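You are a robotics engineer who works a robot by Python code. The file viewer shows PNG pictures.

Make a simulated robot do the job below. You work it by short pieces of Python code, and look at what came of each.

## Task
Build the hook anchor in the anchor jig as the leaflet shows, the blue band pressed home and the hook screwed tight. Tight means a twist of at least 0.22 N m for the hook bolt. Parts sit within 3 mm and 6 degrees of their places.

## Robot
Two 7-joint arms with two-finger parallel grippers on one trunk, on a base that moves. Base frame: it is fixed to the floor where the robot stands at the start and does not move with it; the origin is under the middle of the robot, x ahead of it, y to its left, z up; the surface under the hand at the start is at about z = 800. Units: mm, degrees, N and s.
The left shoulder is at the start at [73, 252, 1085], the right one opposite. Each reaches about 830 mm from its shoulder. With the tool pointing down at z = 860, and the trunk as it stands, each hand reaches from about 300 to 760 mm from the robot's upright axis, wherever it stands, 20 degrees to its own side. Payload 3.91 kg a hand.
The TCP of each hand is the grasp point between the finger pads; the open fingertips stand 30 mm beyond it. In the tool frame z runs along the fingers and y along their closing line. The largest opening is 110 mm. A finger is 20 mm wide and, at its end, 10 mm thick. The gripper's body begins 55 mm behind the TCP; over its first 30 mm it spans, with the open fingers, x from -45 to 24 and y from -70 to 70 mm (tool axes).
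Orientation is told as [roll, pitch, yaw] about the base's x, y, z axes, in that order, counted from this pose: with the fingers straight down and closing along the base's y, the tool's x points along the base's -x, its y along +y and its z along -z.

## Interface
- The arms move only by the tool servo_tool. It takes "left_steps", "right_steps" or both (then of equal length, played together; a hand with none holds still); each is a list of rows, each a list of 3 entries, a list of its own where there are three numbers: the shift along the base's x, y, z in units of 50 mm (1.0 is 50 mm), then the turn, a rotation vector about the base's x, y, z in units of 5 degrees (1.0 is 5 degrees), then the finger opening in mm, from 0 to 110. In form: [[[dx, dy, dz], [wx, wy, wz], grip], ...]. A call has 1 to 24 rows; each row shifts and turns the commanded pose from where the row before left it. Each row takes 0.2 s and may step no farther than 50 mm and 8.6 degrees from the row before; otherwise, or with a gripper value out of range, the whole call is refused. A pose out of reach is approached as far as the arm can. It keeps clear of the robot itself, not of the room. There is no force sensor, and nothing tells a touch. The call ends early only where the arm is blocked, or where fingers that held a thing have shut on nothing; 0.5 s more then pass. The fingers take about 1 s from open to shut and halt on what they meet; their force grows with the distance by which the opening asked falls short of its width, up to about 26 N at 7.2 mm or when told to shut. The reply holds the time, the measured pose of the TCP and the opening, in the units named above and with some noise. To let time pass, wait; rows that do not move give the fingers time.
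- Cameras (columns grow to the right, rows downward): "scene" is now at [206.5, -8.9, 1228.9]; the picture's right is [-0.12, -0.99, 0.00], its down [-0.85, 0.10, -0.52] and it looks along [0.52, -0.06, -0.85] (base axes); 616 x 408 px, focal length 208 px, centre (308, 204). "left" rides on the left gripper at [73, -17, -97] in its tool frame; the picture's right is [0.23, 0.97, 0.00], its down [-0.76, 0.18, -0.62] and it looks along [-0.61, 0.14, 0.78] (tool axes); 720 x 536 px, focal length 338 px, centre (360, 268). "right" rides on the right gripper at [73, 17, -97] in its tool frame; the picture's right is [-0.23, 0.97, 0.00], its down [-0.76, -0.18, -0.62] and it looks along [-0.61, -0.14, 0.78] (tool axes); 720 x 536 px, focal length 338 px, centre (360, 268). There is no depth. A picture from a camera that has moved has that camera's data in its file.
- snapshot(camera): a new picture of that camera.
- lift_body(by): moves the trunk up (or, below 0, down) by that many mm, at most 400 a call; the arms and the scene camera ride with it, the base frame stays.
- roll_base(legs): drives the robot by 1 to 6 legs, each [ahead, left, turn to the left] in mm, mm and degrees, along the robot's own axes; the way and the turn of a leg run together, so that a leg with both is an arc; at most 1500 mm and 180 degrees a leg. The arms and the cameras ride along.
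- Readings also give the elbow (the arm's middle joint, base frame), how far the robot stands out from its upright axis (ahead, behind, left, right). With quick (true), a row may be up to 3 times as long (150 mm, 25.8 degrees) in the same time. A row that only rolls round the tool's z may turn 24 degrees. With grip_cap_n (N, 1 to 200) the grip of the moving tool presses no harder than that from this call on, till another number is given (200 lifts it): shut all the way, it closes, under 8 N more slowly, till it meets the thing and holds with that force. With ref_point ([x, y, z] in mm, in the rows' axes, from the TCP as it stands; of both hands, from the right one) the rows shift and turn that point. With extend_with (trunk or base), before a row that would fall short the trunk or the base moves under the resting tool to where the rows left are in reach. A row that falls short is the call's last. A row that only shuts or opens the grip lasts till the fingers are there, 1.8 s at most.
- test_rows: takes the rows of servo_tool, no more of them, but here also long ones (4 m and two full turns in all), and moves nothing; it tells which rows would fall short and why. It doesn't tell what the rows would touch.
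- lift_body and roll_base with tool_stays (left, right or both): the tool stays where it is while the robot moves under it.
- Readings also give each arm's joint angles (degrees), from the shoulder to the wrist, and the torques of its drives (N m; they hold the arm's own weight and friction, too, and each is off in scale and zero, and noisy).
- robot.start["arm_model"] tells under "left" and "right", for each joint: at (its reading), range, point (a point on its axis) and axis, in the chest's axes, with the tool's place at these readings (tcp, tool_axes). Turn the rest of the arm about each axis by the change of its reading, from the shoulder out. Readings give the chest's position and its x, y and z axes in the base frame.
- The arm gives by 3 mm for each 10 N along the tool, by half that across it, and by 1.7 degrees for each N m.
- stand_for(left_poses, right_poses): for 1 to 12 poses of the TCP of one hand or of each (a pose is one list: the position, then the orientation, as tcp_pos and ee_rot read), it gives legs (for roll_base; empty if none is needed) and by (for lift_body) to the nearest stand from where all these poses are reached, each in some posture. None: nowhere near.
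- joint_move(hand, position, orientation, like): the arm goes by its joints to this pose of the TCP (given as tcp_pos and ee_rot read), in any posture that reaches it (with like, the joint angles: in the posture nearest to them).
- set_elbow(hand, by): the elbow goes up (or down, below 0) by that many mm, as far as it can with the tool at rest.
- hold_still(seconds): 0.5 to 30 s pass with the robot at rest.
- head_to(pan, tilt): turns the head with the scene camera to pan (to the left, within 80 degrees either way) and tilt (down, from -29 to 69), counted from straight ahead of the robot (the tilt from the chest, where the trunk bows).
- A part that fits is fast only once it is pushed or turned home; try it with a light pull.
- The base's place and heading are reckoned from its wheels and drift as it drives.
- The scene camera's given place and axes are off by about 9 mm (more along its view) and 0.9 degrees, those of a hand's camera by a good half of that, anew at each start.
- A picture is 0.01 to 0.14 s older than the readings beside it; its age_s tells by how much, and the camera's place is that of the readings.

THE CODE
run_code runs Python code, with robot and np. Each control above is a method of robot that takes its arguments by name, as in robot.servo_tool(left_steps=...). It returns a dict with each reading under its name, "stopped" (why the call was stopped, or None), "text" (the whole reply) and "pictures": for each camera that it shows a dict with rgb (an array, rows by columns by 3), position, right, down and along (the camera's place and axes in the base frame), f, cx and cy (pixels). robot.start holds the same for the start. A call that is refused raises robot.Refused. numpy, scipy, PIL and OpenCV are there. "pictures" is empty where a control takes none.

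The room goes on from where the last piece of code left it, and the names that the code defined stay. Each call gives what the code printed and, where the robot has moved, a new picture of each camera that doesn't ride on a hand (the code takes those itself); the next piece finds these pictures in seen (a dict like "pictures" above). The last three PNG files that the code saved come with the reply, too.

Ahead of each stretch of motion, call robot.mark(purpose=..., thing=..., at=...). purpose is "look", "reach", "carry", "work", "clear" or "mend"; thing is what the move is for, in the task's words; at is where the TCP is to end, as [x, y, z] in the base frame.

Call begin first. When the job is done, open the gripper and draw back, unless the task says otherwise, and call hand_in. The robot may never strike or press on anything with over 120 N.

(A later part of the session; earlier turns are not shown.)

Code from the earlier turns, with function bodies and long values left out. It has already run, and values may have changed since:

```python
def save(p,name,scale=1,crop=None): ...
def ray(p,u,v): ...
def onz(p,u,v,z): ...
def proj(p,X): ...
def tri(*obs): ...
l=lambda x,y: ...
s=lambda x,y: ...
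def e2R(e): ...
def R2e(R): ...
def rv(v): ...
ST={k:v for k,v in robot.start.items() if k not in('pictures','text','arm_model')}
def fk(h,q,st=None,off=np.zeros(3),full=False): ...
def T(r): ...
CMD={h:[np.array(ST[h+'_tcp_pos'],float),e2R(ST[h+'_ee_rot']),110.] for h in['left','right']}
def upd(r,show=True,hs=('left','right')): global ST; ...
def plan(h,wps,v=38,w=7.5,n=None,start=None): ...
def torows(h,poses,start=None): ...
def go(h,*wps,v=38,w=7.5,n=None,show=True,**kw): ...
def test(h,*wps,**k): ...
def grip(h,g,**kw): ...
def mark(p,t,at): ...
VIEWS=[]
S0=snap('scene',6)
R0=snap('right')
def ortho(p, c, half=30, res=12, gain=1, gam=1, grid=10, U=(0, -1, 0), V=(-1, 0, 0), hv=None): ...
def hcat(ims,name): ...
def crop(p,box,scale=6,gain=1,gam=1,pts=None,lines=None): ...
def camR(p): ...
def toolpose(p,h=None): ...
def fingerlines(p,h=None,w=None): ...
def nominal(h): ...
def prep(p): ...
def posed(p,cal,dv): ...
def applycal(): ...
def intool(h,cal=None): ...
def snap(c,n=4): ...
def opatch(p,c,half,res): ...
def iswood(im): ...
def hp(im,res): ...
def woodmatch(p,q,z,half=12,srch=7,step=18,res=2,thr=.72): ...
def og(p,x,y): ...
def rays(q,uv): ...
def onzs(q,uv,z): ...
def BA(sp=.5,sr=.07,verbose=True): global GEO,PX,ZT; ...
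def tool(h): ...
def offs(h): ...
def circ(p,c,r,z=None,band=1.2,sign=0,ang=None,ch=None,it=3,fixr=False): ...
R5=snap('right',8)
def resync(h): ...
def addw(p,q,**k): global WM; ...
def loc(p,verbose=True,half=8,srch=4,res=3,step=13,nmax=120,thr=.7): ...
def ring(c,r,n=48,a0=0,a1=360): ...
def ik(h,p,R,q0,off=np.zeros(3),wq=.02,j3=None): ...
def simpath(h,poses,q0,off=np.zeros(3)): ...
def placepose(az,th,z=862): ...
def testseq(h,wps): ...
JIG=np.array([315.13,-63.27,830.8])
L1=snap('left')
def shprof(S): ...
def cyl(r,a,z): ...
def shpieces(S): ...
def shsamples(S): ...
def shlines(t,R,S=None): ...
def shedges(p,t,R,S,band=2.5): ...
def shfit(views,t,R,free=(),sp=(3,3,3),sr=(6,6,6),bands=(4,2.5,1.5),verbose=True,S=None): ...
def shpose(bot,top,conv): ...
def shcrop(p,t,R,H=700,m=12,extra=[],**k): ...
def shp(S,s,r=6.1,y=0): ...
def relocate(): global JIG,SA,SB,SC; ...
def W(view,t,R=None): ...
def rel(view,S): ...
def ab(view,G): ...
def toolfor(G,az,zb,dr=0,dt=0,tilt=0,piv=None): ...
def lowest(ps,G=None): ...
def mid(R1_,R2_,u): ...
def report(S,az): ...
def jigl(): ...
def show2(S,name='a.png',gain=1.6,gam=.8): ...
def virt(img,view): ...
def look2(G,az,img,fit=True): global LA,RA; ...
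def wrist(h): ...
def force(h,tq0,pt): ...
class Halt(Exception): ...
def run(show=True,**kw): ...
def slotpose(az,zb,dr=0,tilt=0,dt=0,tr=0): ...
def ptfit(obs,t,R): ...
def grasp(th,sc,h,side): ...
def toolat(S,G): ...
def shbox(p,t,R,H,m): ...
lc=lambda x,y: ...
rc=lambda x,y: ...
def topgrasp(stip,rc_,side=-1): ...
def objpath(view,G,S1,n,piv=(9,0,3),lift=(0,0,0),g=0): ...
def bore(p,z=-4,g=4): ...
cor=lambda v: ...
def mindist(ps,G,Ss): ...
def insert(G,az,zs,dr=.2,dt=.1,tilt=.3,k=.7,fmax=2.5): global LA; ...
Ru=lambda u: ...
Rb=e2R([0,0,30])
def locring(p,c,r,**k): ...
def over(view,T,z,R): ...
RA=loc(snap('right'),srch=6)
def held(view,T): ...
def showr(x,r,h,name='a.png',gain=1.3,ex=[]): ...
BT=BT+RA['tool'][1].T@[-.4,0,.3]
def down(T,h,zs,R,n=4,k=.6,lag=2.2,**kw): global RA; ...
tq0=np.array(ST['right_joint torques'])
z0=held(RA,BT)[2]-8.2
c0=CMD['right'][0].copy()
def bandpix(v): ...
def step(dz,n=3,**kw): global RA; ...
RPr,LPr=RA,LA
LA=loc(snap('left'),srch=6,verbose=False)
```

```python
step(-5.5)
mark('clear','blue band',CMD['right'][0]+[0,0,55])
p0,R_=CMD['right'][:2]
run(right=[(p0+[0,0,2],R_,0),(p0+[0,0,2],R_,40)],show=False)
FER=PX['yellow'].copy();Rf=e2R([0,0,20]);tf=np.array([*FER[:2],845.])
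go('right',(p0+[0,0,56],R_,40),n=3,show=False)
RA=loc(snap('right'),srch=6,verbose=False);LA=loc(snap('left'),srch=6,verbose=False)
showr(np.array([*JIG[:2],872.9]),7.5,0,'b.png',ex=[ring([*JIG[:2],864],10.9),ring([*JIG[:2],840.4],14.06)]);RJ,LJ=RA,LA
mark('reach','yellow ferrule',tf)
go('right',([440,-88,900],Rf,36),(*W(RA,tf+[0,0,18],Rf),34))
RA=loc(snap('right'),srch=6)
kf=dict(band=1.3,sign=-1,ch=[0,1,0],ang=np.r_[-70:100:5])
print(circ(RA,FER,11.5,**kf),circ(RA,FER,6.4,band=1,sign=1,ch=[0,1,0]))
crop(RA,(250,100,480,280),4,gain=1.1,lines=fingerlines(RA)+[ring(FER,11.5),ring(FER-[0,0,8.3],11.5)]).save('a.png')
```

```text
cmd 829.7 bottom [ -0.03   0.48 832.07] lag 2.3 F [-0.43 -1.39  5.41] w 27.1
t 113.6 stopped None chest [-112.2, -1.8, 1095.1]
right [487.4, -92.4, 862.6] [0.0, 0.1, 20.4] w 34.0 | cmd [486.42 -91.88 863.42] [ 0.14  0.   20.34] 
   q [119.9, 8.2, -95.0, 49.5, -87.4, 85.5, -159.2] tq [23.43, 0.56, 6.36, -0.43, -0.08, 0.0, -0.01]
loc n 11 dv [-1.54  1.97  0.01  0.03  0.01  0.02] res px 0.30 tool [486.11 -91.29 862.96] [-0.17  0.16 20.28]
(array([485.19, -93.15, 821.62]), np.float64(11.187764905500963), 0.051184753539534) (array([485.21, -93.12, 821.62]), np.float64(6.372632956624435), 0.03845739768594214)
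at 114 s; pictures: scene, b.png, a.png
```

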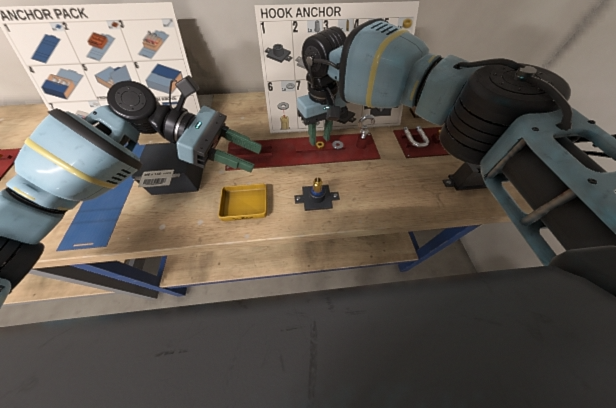

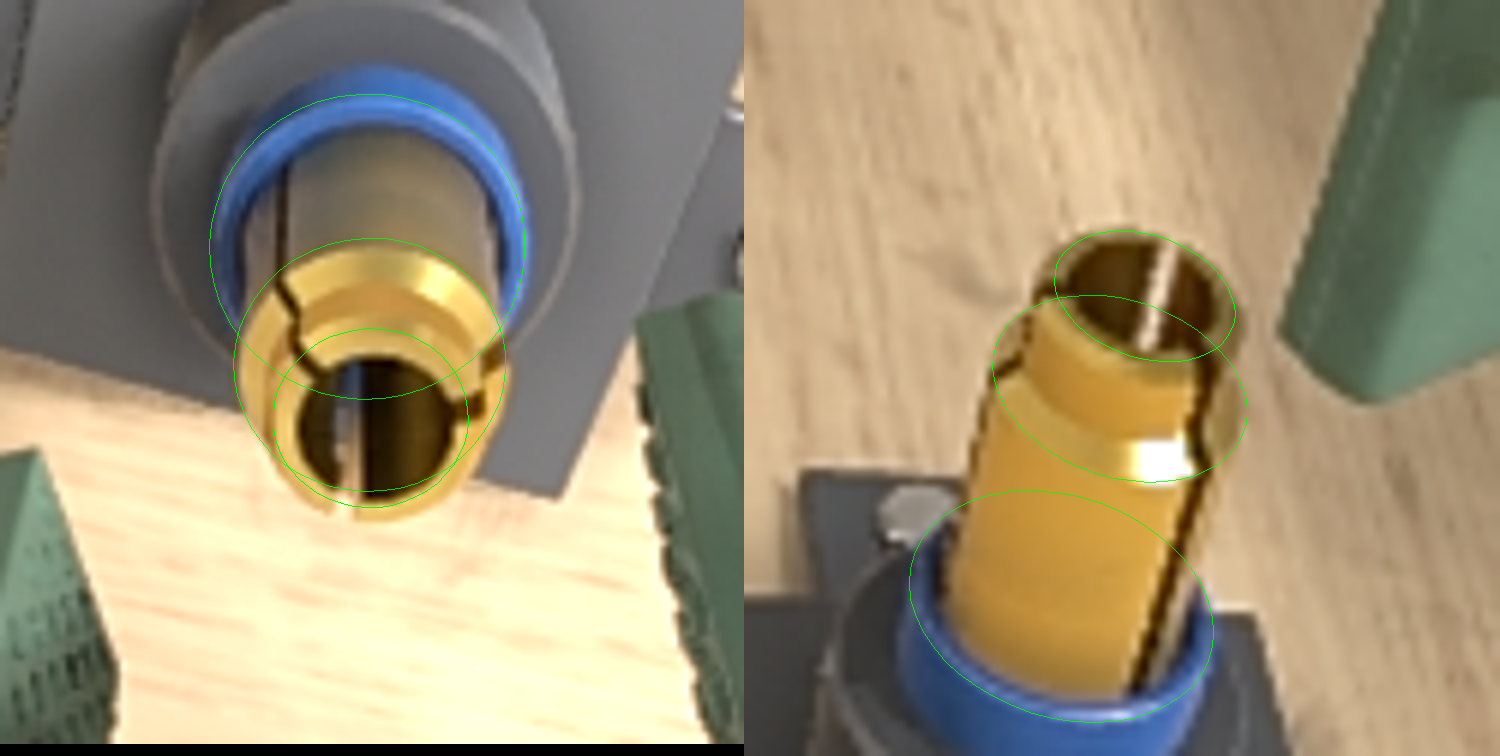

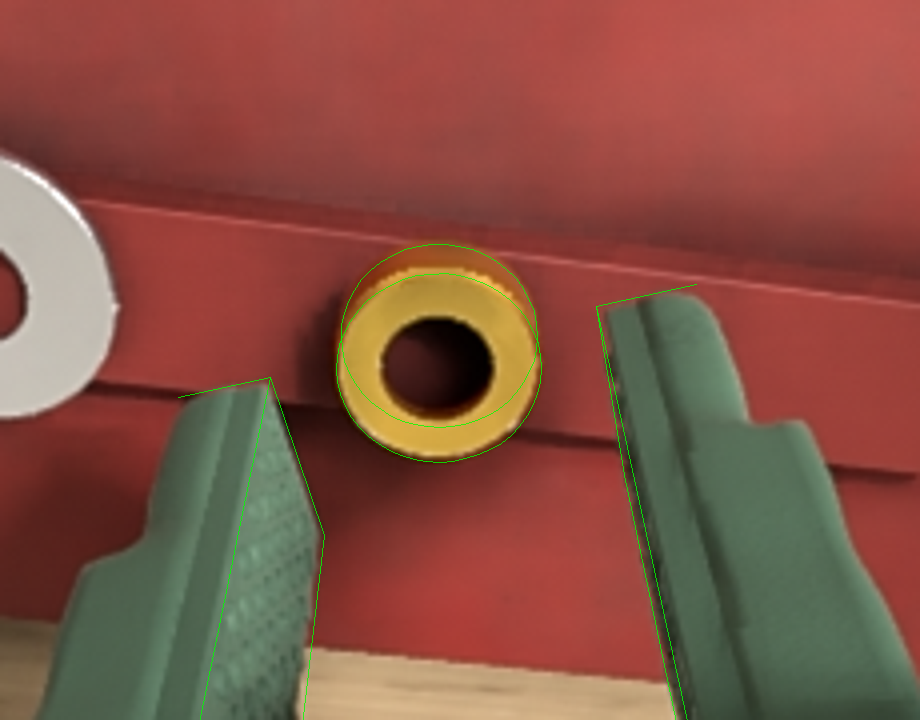

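```python
FER[:2]=[485.2,-93.13];tf=np.array([*FER[:2],845.]);kh=dict(band=1.5,sign=1,ch=[0,1,0])
go('right',(*W(RA,tf,Rf),30),n=4,show=False)
RA=loc(snap('right'),srch=6);locring(RA,FER,6.37,**kh)
c=W(RA,tf) if np.linalg.norm(RA['tool'][0]-tf)>1 else CMD['right'][:2];c=(CMD['right'][0]*.4+c[0]*.6,c[1])
run(right=[(*c,30),(*c,0),(*c,0),(*c,0)],grip_cap_n=12)
RG=loc(snap('right'),srch=6);q=circ(RG,FER,6.37,**kh);t,R=RG['tool'];FT=R.T@(q[0]-t);print('ferrule top in tool',FT,q)
mark('carry','yellow ferrule',[*JIG[:2],898])
go('right',(c[0]+[0,0,5],),(c[0]+[-2,0,18],),n=4,show=False)
RB=loc(snap('right'),srch=6);d=abs(RB['rgb'][195:225,345:380]-RG['rgb'][195:225,345:380]).mean();print('change',d, circ(RB,held(RB,FT),6.37,**kh)[0]-held(RB,FT))
c=over(RB,FT,885.5,Rb)
go('right',([455,-88,900],),(c[0]+[35,-5,12],),c,v=30)
RA=loc(snap('right'),srch=6);LA=loc(snap('left'),srch=6,verbose=False)
x=held(RA,FT);print('ferrule top - jig',x-JIG)
TOP=circ(RJ,[*JIG[:2],872.9],6.1,band=.8,sign=1);TOPL=circ(LJ,[*JIG[:2],872.9],6.1,band=.8,sign=1);print(TOP,TOPL,tri((RJ,*proj(RJ,TOP[0])),(LJ,*proj(LJ,TOPL[0]))))
showr(x,11.2,8.3,gain=1.1,ex=[ring([*JIG[:2],872.9],7.5),ring([*JIG[:2],864],10.9)])
```

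```text
loc n 7 dv [-0.96  1.63 -0.2   0.01  0.    0.05] res px 0.32 tool [484.92 -93.59 844.49] [ 0.24 -0.28 19.77]
ring shift [-0.12 -0.05] r 6.40 tool [484.8  -93.64 844.49]
t 116.1 stopped None chest [-112.2, -1.8, 1095.1]
right [487.8, -93.1, 843.6] [0.3, -0.3, 19.8] w 22.5 | cmd [485.51 -93.72 845.46] [ 0.31 -0.15 20.06] 
   q [118.2, 9.0, -95.4, 50.5, -88.2, 83.5, -158.3] tq [22.83, 0.22, 6.71, -0.46, 0.02, 0.08, -0.06]
loc n 8 dv [-1.02  1.6  -0.28  0.01  0.    0.04] res px 0.31 tool [484.88 -93.8  844.49] [ 0.15 -0.25 19.75]
ferrule top in tool [-0.54 -0.08 22.87] (array([485.49, -93.59, 821.62]), np.float64(6.376981286841865), 0.03140547785495551)
loc n 9 dv [-0.83  1.1  -0.16  0.03  0.01  0.01] res px 0.32 tool [482.37 -93.29 861.3 ] [ 0.18 -0.33 19.76]
change 19.54563492063492 [-0.    0.02  0.  ]
t 119.2 stopped None chest [-112.1, -1.8, 1094.8]
right [317.8, -64.6, 909.7] [0.4, 0.2, 30.0] w 22.5 | cmd [316.38 -63.43 910.53] [ 0.16  0.15 30.3 ] 
   q [125.6, 23.6, -93.1, 100.9, -85.6, 87.7, -132.9] tq [18.21, 0.44, 9.05, -1.15, 0.1, 0.11, -0.09]
loc n 152 dv [-1.12  1.64  0.24 -0.01  0.04 -0.11] res px 0.16 tool [315.79 -64.09 909.79] [ 0.49  0.09 29.91]
ferrule top - jig [ 0.43 -0.93 56.1 ]
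(array([316.38, -62.21, 872.9 ]), np.float64(6.205824243031996), 0.034419606625665455) (array([315.89, -62.88, 872.9 ]), np.float64(6.285892192871555), 0.09818402039098695) (array([316.13, -62.28, 873.38]), [0.0, 0.0])
at 119 s; pictures: scene, a.png
```

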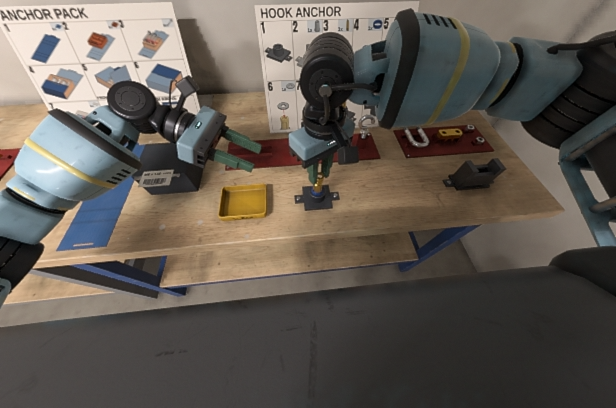

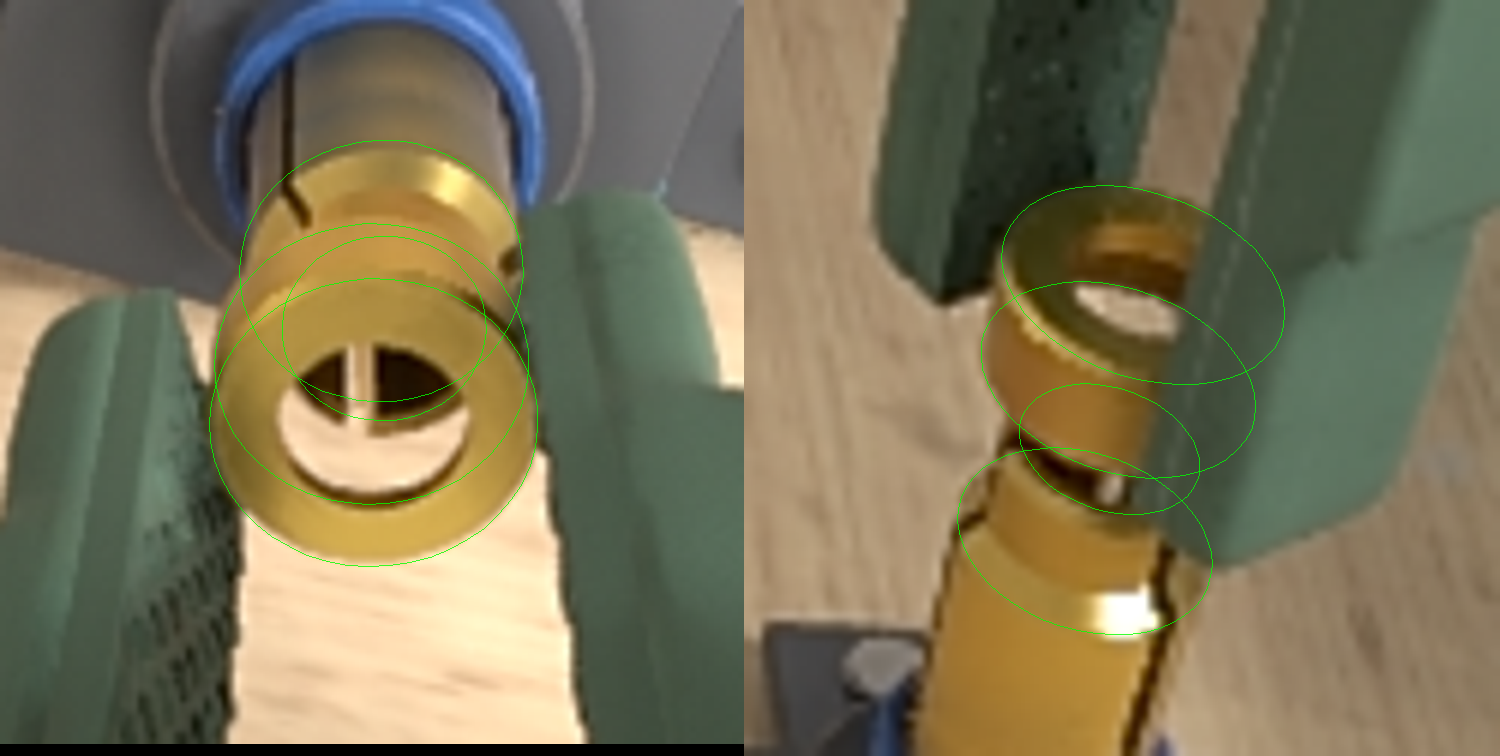

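```python
AX=np.array([316.15,-62.3])
def over(view,T,z,R): return W(view,np.array([*AX,z])-R@T,R)
def down(T,h,zs,R,n=4,k=.6,lag=2.2,**kw):
    global RA
    tq0=np.array(ST['right_joint torques'])
    for z in zs:
        c=over(RA,T,z+h,R);p=c[0].copy();p[:2]=CMD['right'][0][:2]+k*(p[:2]-CMD['right'][0][:2])
        go('right',(p,mid(CMD['right'][1],c[1],k)),n=n,show=False,**kw)
        RA=loc(snap('right',3),srch=6,verbose=False);x=held(RA,T)-[*AX,h];F=force('right',tq0,held(RA,T))
        print('at',x,'rot',R2e(RA['tool'][1]),'F',F,'w',ST['right_gripper_width'],ST['right_joint torques'])
        if x[2]-z>lag: print('lag');break
down(FT,0,[883.7],Rb,n=3,k=.7)
down(FT,0,[874.2],Rb,n=6,k=.5)
LA=loc(snap('left'),srch=6,verbose=False);x=held(RA,FT);print(circ(RA,x,6.37,**kh)[0]-x);showr(x,11.2,8.3,gain=1.1)
```

```text
at [  0.45   0.15 884.07] rot [-0.22  0.06 30.39] F [-0.49 -0.39  0.66] w 22.5 [18.21, -0.15, 8.89, -0.84, -0.01, 0.02, -0.03]
at [  0.48   0.75 875.22] rot [-0.17  0.02 29.87] F [-0.42  0.23  1.68] w 22.5 [17.3, 0.72, 8.49, -0.33, -0.13, 0.04, -0.07]
[-0.01  0.01  0.  ]
at 121 s; pictures: scene, a.png
```

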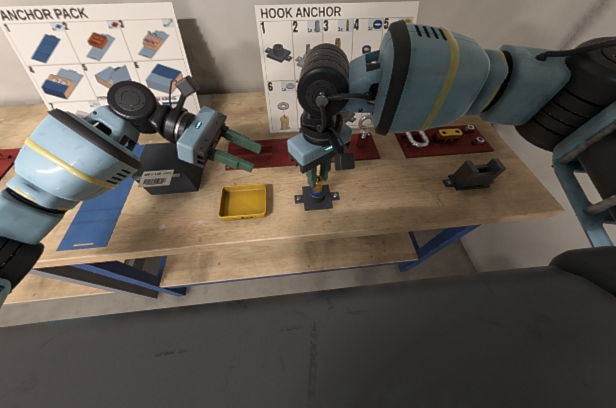

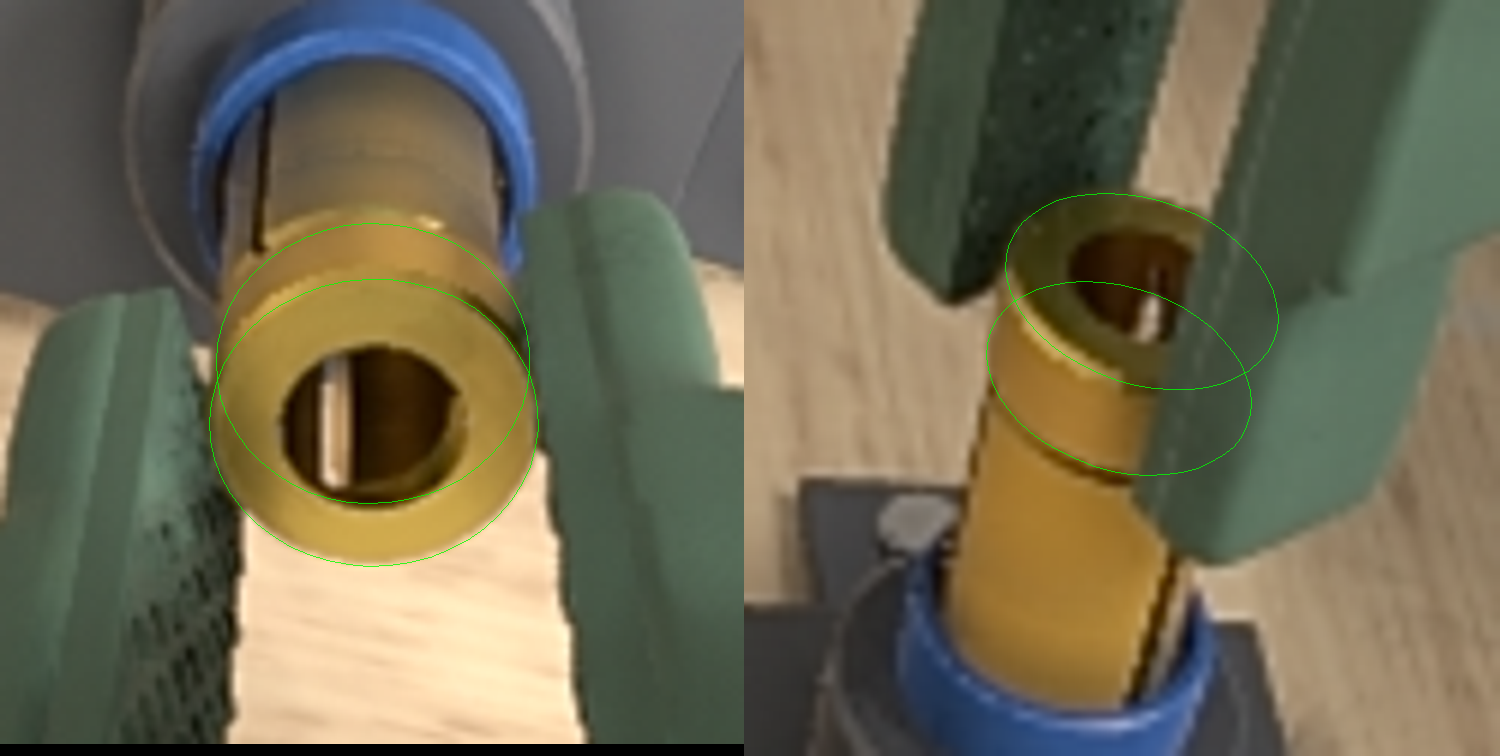

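```python
mark('work','yellow ferrule',CMD['right'][0]-[0,0,2.5])
p0,R_=CMD['right'][:2];tq0=np.array(ST['right_joint torques'])
go('right',(p0+[-.2,-.3,-2.5],),n=2,show=False);RA=loc(snap('right'),srch=6,verbose=False);print(held(RA,FT),force('right',tq0,held(RA,FT)))
mark('clear','yellow ferrule',p0)
run(right=[(p0+[-.2,-.3,.3],R_,0),(p0+[-.2,-.3,.3],R_,38)],show=False)
RJ=RA=loc(snap('right'),srch=6,verbose=False);LJ=LA=loc(snap('left'),srch=6,verbose=False)
a=circ(RJ,[*AX,875.2],6.37,**kh);b=circ(LJ,[*AX,875.2],6.37,**kh);print(a,b,tri((RJ,*proj(RJ,a[0])),(LJ,*proj(LJ,b[0]))))
showr(a[0],11.2,8.3,'b.png',gain=1.1)
HK=np.array([486,-215,870.]);ims=[]
for p in VIEWS:
    if p['cam']=='scene' and p is not S0: continue
    if (HK-p['position'])@p['along']<50: continue
    u,v=proj(p,HK+[0,0,15])
    if 0<u<720 and 0<v<400 and p in (R0,R5,L1,S0) if False else any(p is q for q in(R0,R5,L1,S0)): ims.append(ortho(p,HK,35,5.5,U=(0,-1,0),V=(0,0,-1),hv=70,gain=1.1))
hcat(ims,'a.png')
```

```text
[316.72 -61.46 873.9 ] [ 0.49 -0.45  4.19]
(array([316.73, -61.57, 875.2 ]), np.float64(6.4191931837601635), 0.013803389400573352) (array([316.02, -62.53, 875.2 ]), np.float64(6.459057246232786), 0.10427248564199143) (array([316.34, -61.69, 875.86]), [0.0, 0.0])
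at 123 s; pictures: scene, b.png, a.png
```

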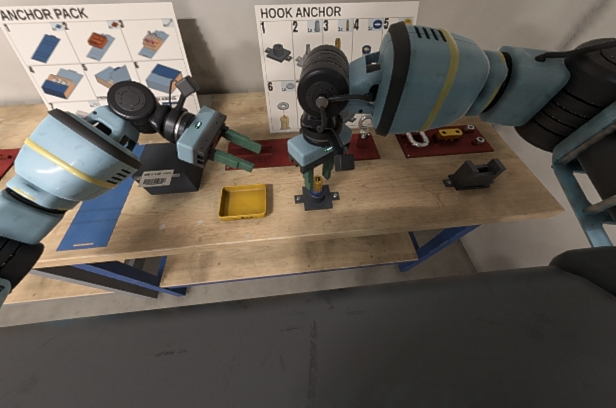

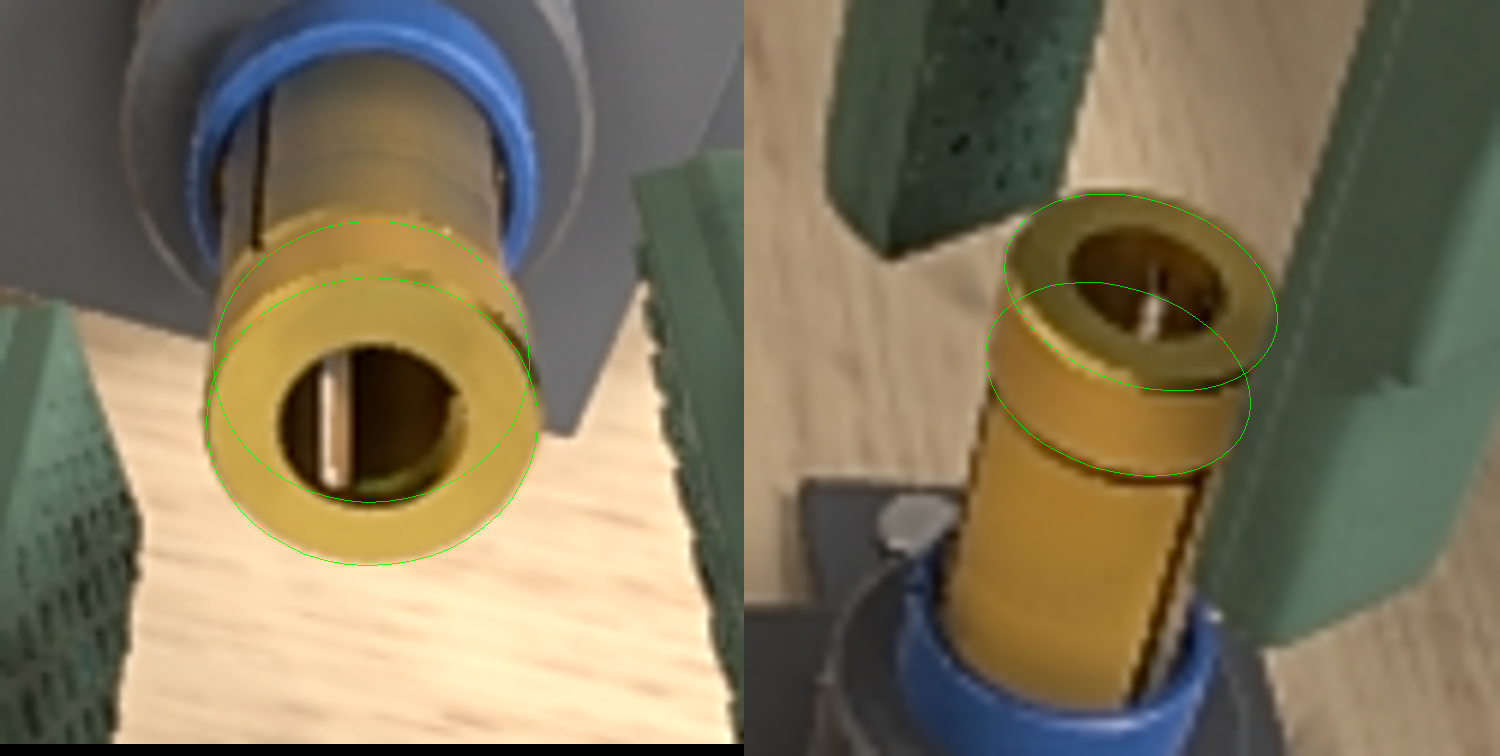

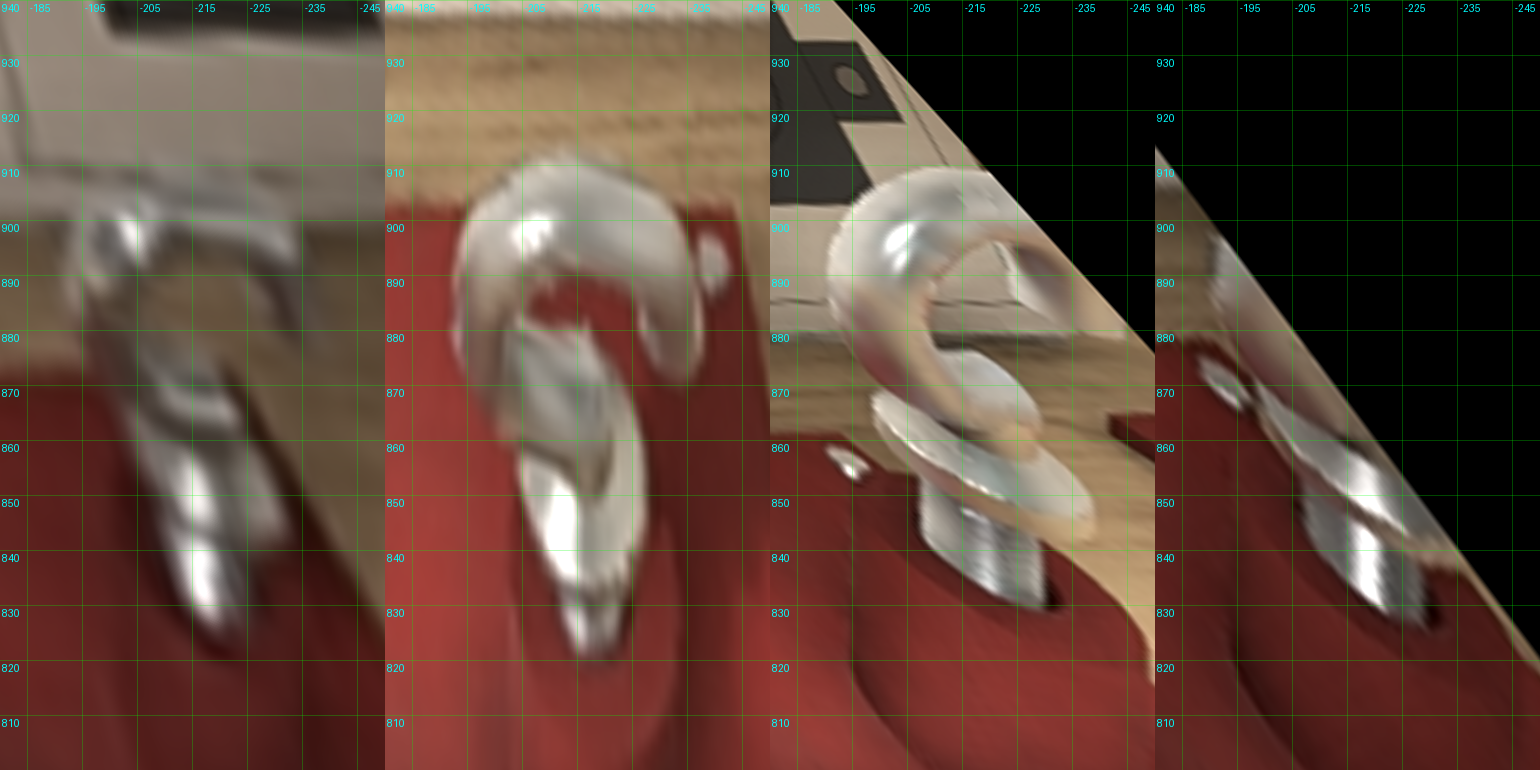

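```python
AX=np.array([316.4,-61.7]);ZF=875.6
WSH=PX['washer'].copy();Rw=e2R([0,-12,-90]);tw=WSH+[0,0,-1.2]-Rw@[0,0,26]
p0,R_=CMD['right'][:2];c=W(RA,tw+[0,0,20],Rw)
wps=[(p0+[0,0,20],mid(R_,Rw,.04),40),([420,-105,905],mid(R_,Rw,.7),42),(*c,42)]
test('right',*wps,(tw,Rw),w=8.3)
mark('reach','washer',tw)
go('right',*wps,w=8.3,v=22)
RA=loc(snap('right'),srch=6)
kw_=dict(band=1.5,sign=1,ch=[0,1,0]);q=circ(RA,WSH,6.3,**kw_);print(q,circ(RA,WSH,15.8,band=1.3,sign=-1,ch=[0,1,0],ang=np.r_[190:350:5]))
crop(RA,(230,100,500,300),4,gain=1.1,lines=fingerlines(RA)+[ring(WSH,15.8),ring(WSH-[0,0,2.5],15.8)]).save('a.png');save(RA,'r.png',1.5);RW=RA
```

```text
every row is in reach
t 126.8 stopped None chest [-112.0, -0.7, 1096.9]
right [484.8, -142.2, 860.2] [-0.2, -11.7, -89.8] w 41.4 | cmd [ 485.26 -141.54  861.  ] [ -0.17 -11.98 -89.61] 
   q [120.9, 10.0, -100.2, 51.8, -92.3, 90.2, -48.3] tq [23.41, 0.44, 6.45, -0.95, -0.23, 0.08, -0.01]
loc n 110 dv [-0.71  2.13  1.54  0.04  0.04 -0.01] res px 0.19 tool [ 483.79 -140.5   860.03] [ -0.13 -11.83 -89.94]
(array([ 485.11, -146.18,  815.71]), np.float64(6.425479933478346), 0.030991636340457873) (array([ 485.14, -146.07,  815.71]), np.float64(16.01609058073874), 0.05271680743624163)
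at 127 s; pictures: scene, a.png, r.png
```

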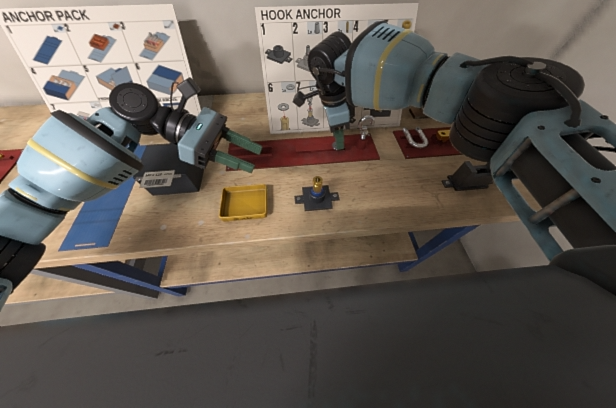

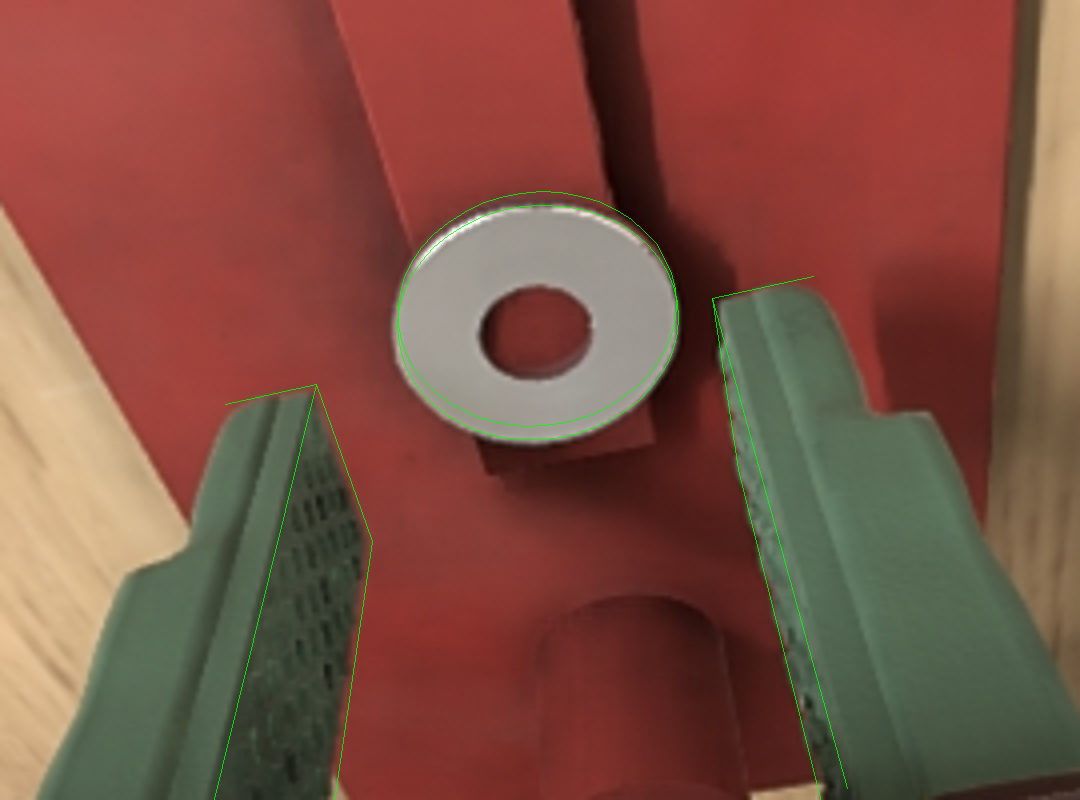

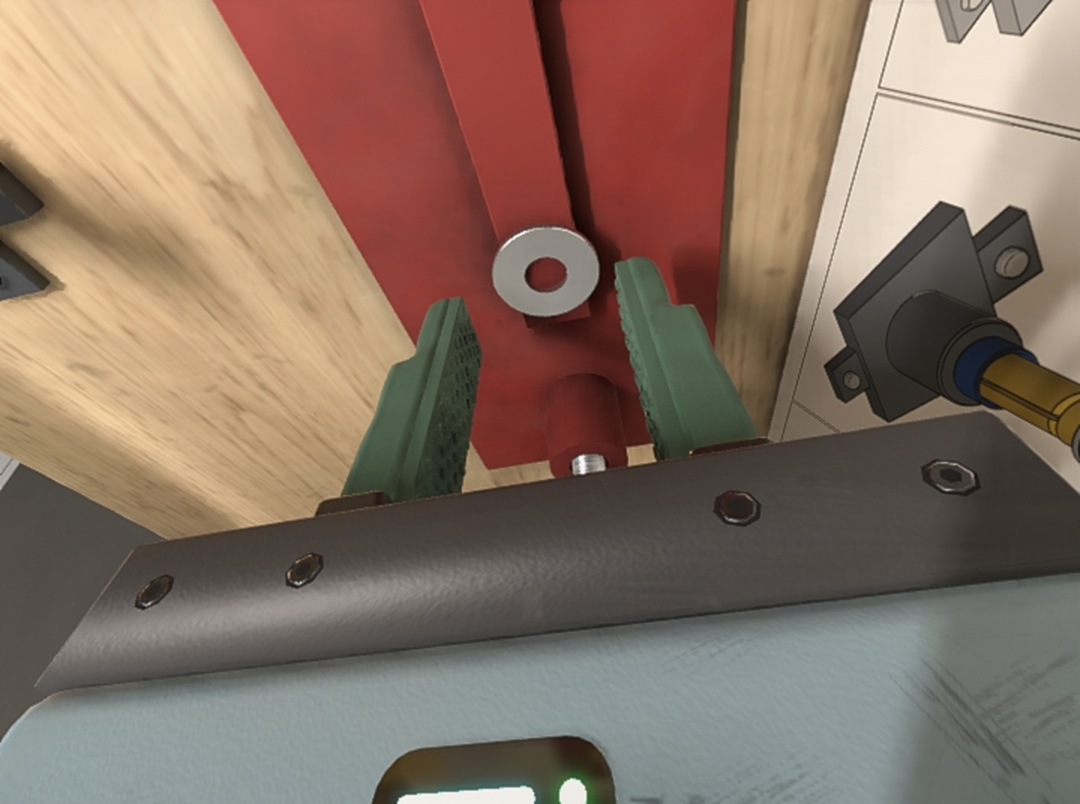

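```python
WSH[:2]=q[0][:2];tw=WSH+[0,0,-1.2]-Rw@[0,0,25.5]
go('right',(*W(RA,tw,Rw),38),n=4,show=False)
RA=loc(snap('right'),srch=6);locring(RA,WSH,6.42,**kw_)
c=W(RA,tw) if np.linalg.norm(RA['tool'][0]-tw)>1 else CMD['right'][:2];c=(CMD['right'][0]*.4+c[0]*.6,c[1])
run(right=[(*c,38),(*c,0),(*c,0),(*c,0)],grip_cap_n=10)
RG=loc(snap('right'),srch=6);q=circ(RG,WSH,6.42,**kw_);t,R=RG['tool'];WT=R.T@(q[0]-t);WN=R.T@[0,0,1];print('washer top in tool',WT,q)
mark('carry','washer',[*AX,902])
go('right',(c[0]+[0,0,5],),(c[0]+[-1,1,18],),n=4,show=False)
RB=loc(snap('right'),srch=6);dd=circ(RB,held(RB,WT),6.42,**kw_)[0]-held(RB,WT);print('shift',dd)
hcat([crop(p,(300,150,430,260),5) for p in(RG,RB)],'b.png')
if np.linalg.norm(dd)<.6:
    Rw2=rv([0,0,35])@RG['tool'][1];c=over(RB,WT,884,Rw2)
    go('right',([455,-130,898],),(c[0]+[35,-14,12],c[1]),c,v=30)
    RA=loc(snap('right'),srch=6);LA=loc(snap('left'),srch=6,verbose=False)
    x=held(RA,WT);print('washer top - axis',x-[*AX,ZF]);showr(x,16,2.5,gain=1.1,ex=[ring([*AX,ZF],11.2)])
```

```text
loc n 93 dv [-1.03  2.35  0.04  0.03 -0.04 -0.02] res px 0.18 tool [ 486.15 -141.39  839.2 ] [ -0.09 -11.82 -89.88]
ring shift [0.02 0.11] r 6.43 tool [ 486.17 -141.28  839.2 ]
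t 129.1 stopped None chest [-111.9, -0.7, 1096.9]
right [487.1, -142.7, 838.0] [-0.1, -12.2, -89.7] w 31.6 | cmd [ 485.93 -141.68  840.57] [ -0.04 -12.15 -89.66] 
   q [119.0, 9.0, -100.9, 49.6, -93.3, 88.5, -49.1] tq [23.09, -0.48, 6.45, -1.0, -0.14, 0.19, -0.02]
loc n 95 dv [-0.58  2.5   0.91  0.04 -0.02 -0.03] res px 0.16 tool [ 486.15 -141.18  839.23] [ -0.14 -12.28 -89.85]
washer top in tool [-0.19 -0.05 24.11] (array([ 486.05, -146.49,  815.71]), np.float64(6.44577683844669), 0.05859983371059707)
loc n 121 dv [ 0.42  1.89  0.6   0.06 -0.02 -0.01] res px 0.15 tool [ 484.42 -139.02  857.81] [ -0.08 -12.3  -89.82]
shift [-0.   -0.05  0.  ]
t 132.5 stopped None chest [-112.9, -0.6, 1095.9]
right [314.7, -59.3, 908.2] [0.0, -12.3, -54.6] w 31.6 | cmd [313.95 -58.96 908.28] [ -0.02 -12.19 -54.71] 
   q [129.1, 17.8, -98.1, 102.3, -91.6, 92.2, -41.5] tq [17.8, 0.94, 9.08, -0.85, -0.05, 0.24, -0.05]
loc n 100 dv [-1.48  2.4  -0.55  0.04  0.02  0.  ] res px 0.12 tool [313.9  -58.23 908.03] [  0.02 -12.42 -54.75]
washer top - axis [ 0.57 -0.93  8.92]
at 132 s; pictures: scene, b.png, a.png
```

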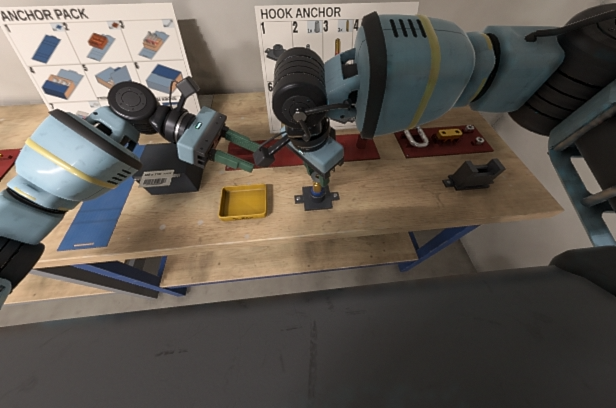

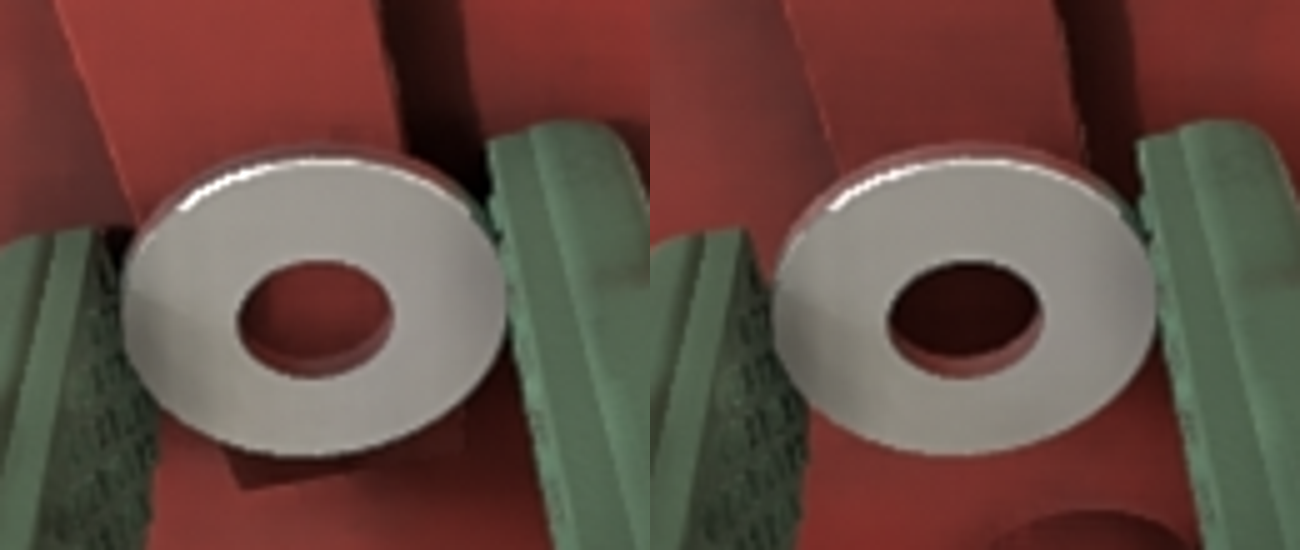

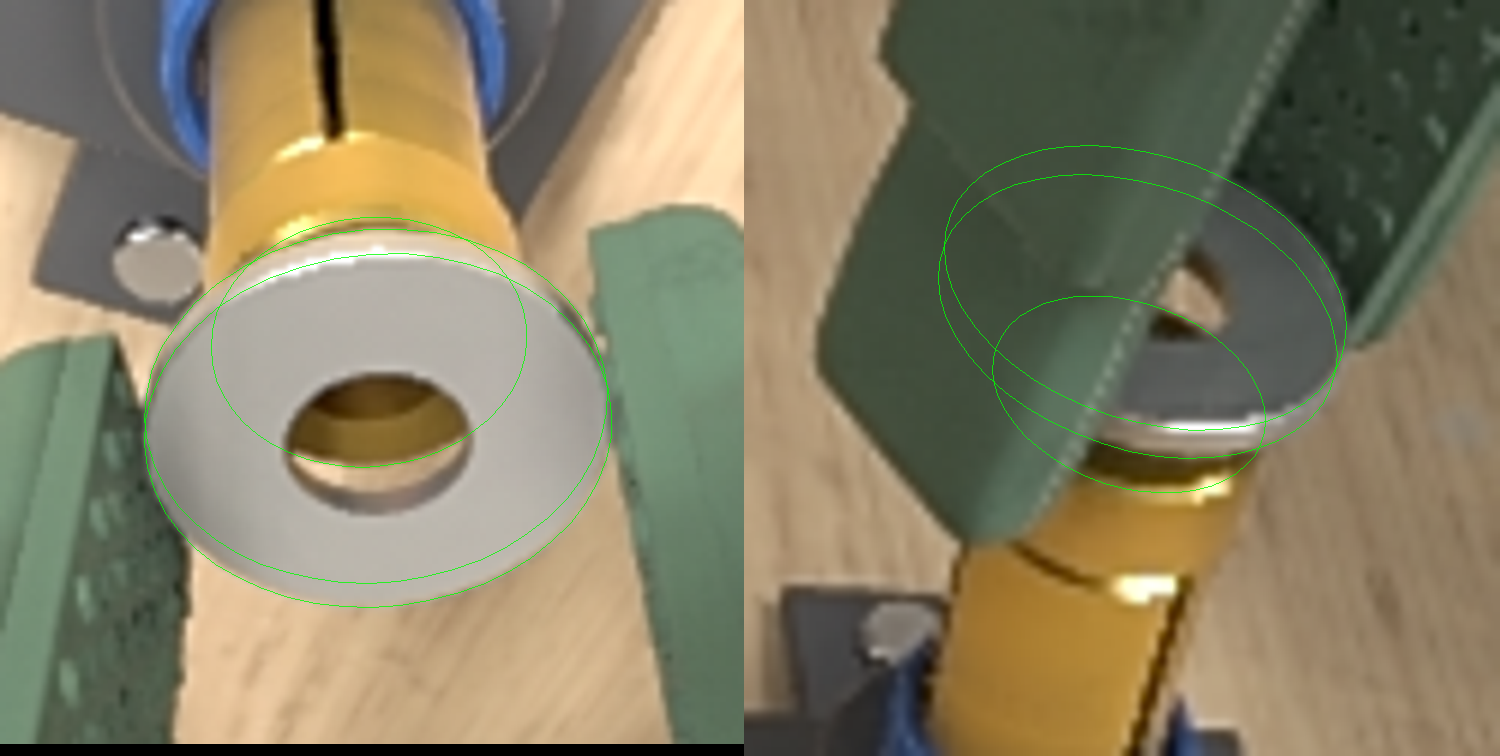

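```python
down(WT,0,[880.6],Rw2,n=3,k=.55)
down(WT,0,[877.8],Rw2,n=3,k=.5)
x=held(RA,WT)
if np.linalg.norm(x[:2]-AX)<.7 and x[2]<879:
    mark('clear','washer',CMD['right'][0]);grip('right',46,show=False)
    RA=loc(snap('right'),srch=6,verbose=False)
LA=loc(snap('left'),srch=6,verbose=False)
a=circ(RA,[*AX,878.1],6.42,**kw_);print(a)
showr(np.array([*AX,878.1]),16,2.5,gain=1.1)
```

```text
at [  0.3   -0.07 880.24] rot [ -0.01 -12.36 -54.77] F [-0.79 -0.16  0.65] w 31.6 [17.89, 0.12, 8.79, -1.39, -0.19, 0.18, -0.02]
at [  0.27   0.02 878.06] rot [  0.01 -12.35 -54.74] F [ 0.1  -0.01 -0.18] w 31.6 [18.12, 0.35, 8.76, -0.88, -0.19, 0.18, -0.05]
(array([316.5, -61.6, 878.1]), np.float64(6.431696403609686), 0.05444466344507992)
at 135 s; pictures: scene, a.png
```

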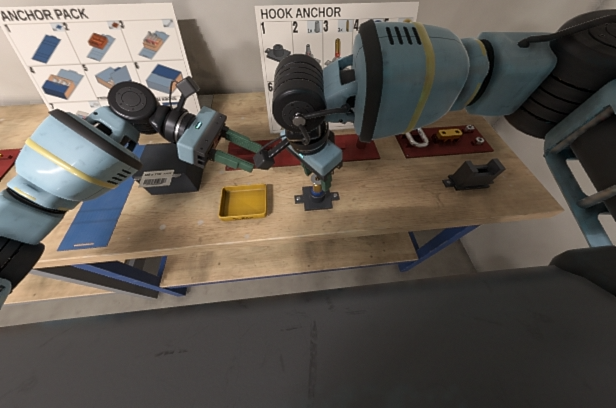

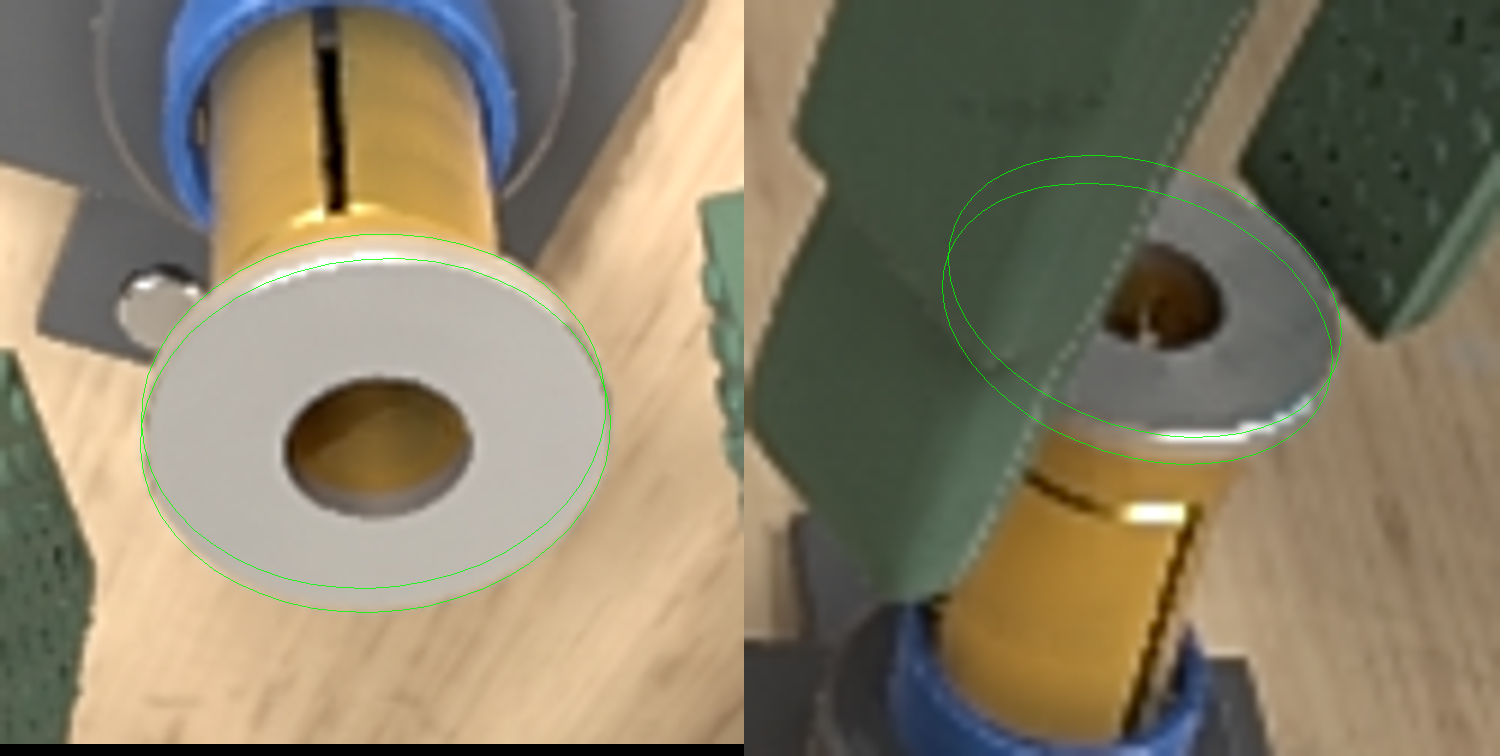

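```python
AXW=a[0].copy()
def hookaxis(H):
    R=rv([H['rx'],H['ry'],0])@rv([0,0,H['phi']]);return np.array(H['c'],float),R
def torus_sil(p,c,R,H,a0=-100,a1=178,n=60):
    a=np.radians(np.linspace(a0,a1,n));M=c+H['R']*(np.outer(np.cos(a),R[:,1])+np.outer(np.sin(a),R[:,2]));Tn=np.outer(-np.sin(a),R[:,1])+np.outer(np.cos(a),R[:,2])
    N=np.cross(Tn,M-p['position']);N/=np.linalg.norm(N,axis=1)[:,None];return [M+H['r']*N,M-H['r']*N]
def hooklines(p,c,R,H):
    o=torus_sil(p,c,R,H);N=np.cross(R[:,2],c-p['position']);N/=np.linalg.norm(N)
    o+=[ring([0,0,-H['zc']],H['rc'])@R.T+c,ring([0,0,-H['zc']-H['tc']],H['rc'])@R.T+c,ring([0,0,-H['len']],H['rs'])@R.T+c]
    o+=[np.array([c-R[:,2]*(H['zc']+H['tc'])+s_*N*H['rs'],c-R[:,2]*H['len']+s_*N*H['rs']]) for s_ in(1,-1)];return o
def hookcrop(p,c,R,H,Hh=600,m=10,lines=True,**k):
    Ln=hooklines(p,c,R,H);uv=proj(p,np.vstack(Ln));b=tuple(int(x) for x in np.r_[np.floor(uv.min(0))-m,np.ceil(uv.max(0))+m]);sc=max(1,int(Hh/max(b[3]-b[1],b[2]-b[0])));print('box',b,sc)
    return crop(p,b,sc,lines=Ln if lines else None,**k)
H=dict(c=[486,-215,884],phi=0,rx=-2,ry=0,R=17.3,r=5.2,zc=28,tc=3,rc=11.3,rs=5.8,len=79)
p0,R_=CMD['right'][:2];Rh=e2R([0,0,-90])
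mark('reach','hook bolt',[486,-215,893])
go('right',(p0+[0,0,24],R_,46),([420,-160,955],mid(R_,Rh,.8),40),(*W(RA,[486,-215,947],Rh),36),v=32)
RH=RA=loc(snap('right'),srch=6);LA=loc(snap('left'),srch=6,verbose=False)
hcat([hookcrop(p,*hookaxis(H),H,Hh=750) for p in(RH,R0,R5)],'a.png');save(RH,'r.png',1.5)
```

```text
t 137.1 stopped None chest [-110.9, -0.4, 1095.0]
right [487.6, -217.3, 947.4] [-0.2, 0.1, -89.6] w 36.4 | cmd [ 485.87 -216.24  948.37] [ -0.02   0.12 -89.79] 
   q [127.6, 24.8, -93.2, 58.9, -84.4, 92.9, -56.4] tq [22.95, 0.44, 7.22, -0.64, -0.09, -0.03, -0.02]
loc n 158 dv [-0.83  1.94  0.38  0.04  0.05 -0.07] res px 0.14 tool [ 485.89 -216.21  947.27] [ -0.23   0.14 -89.62]
box (332, 110, 393, 227) 6
box (336, 157, 398, 225) 11
box (-18, 251, 135, 402) 4
at 137 s; pictures: scene, a.png, r.png
```

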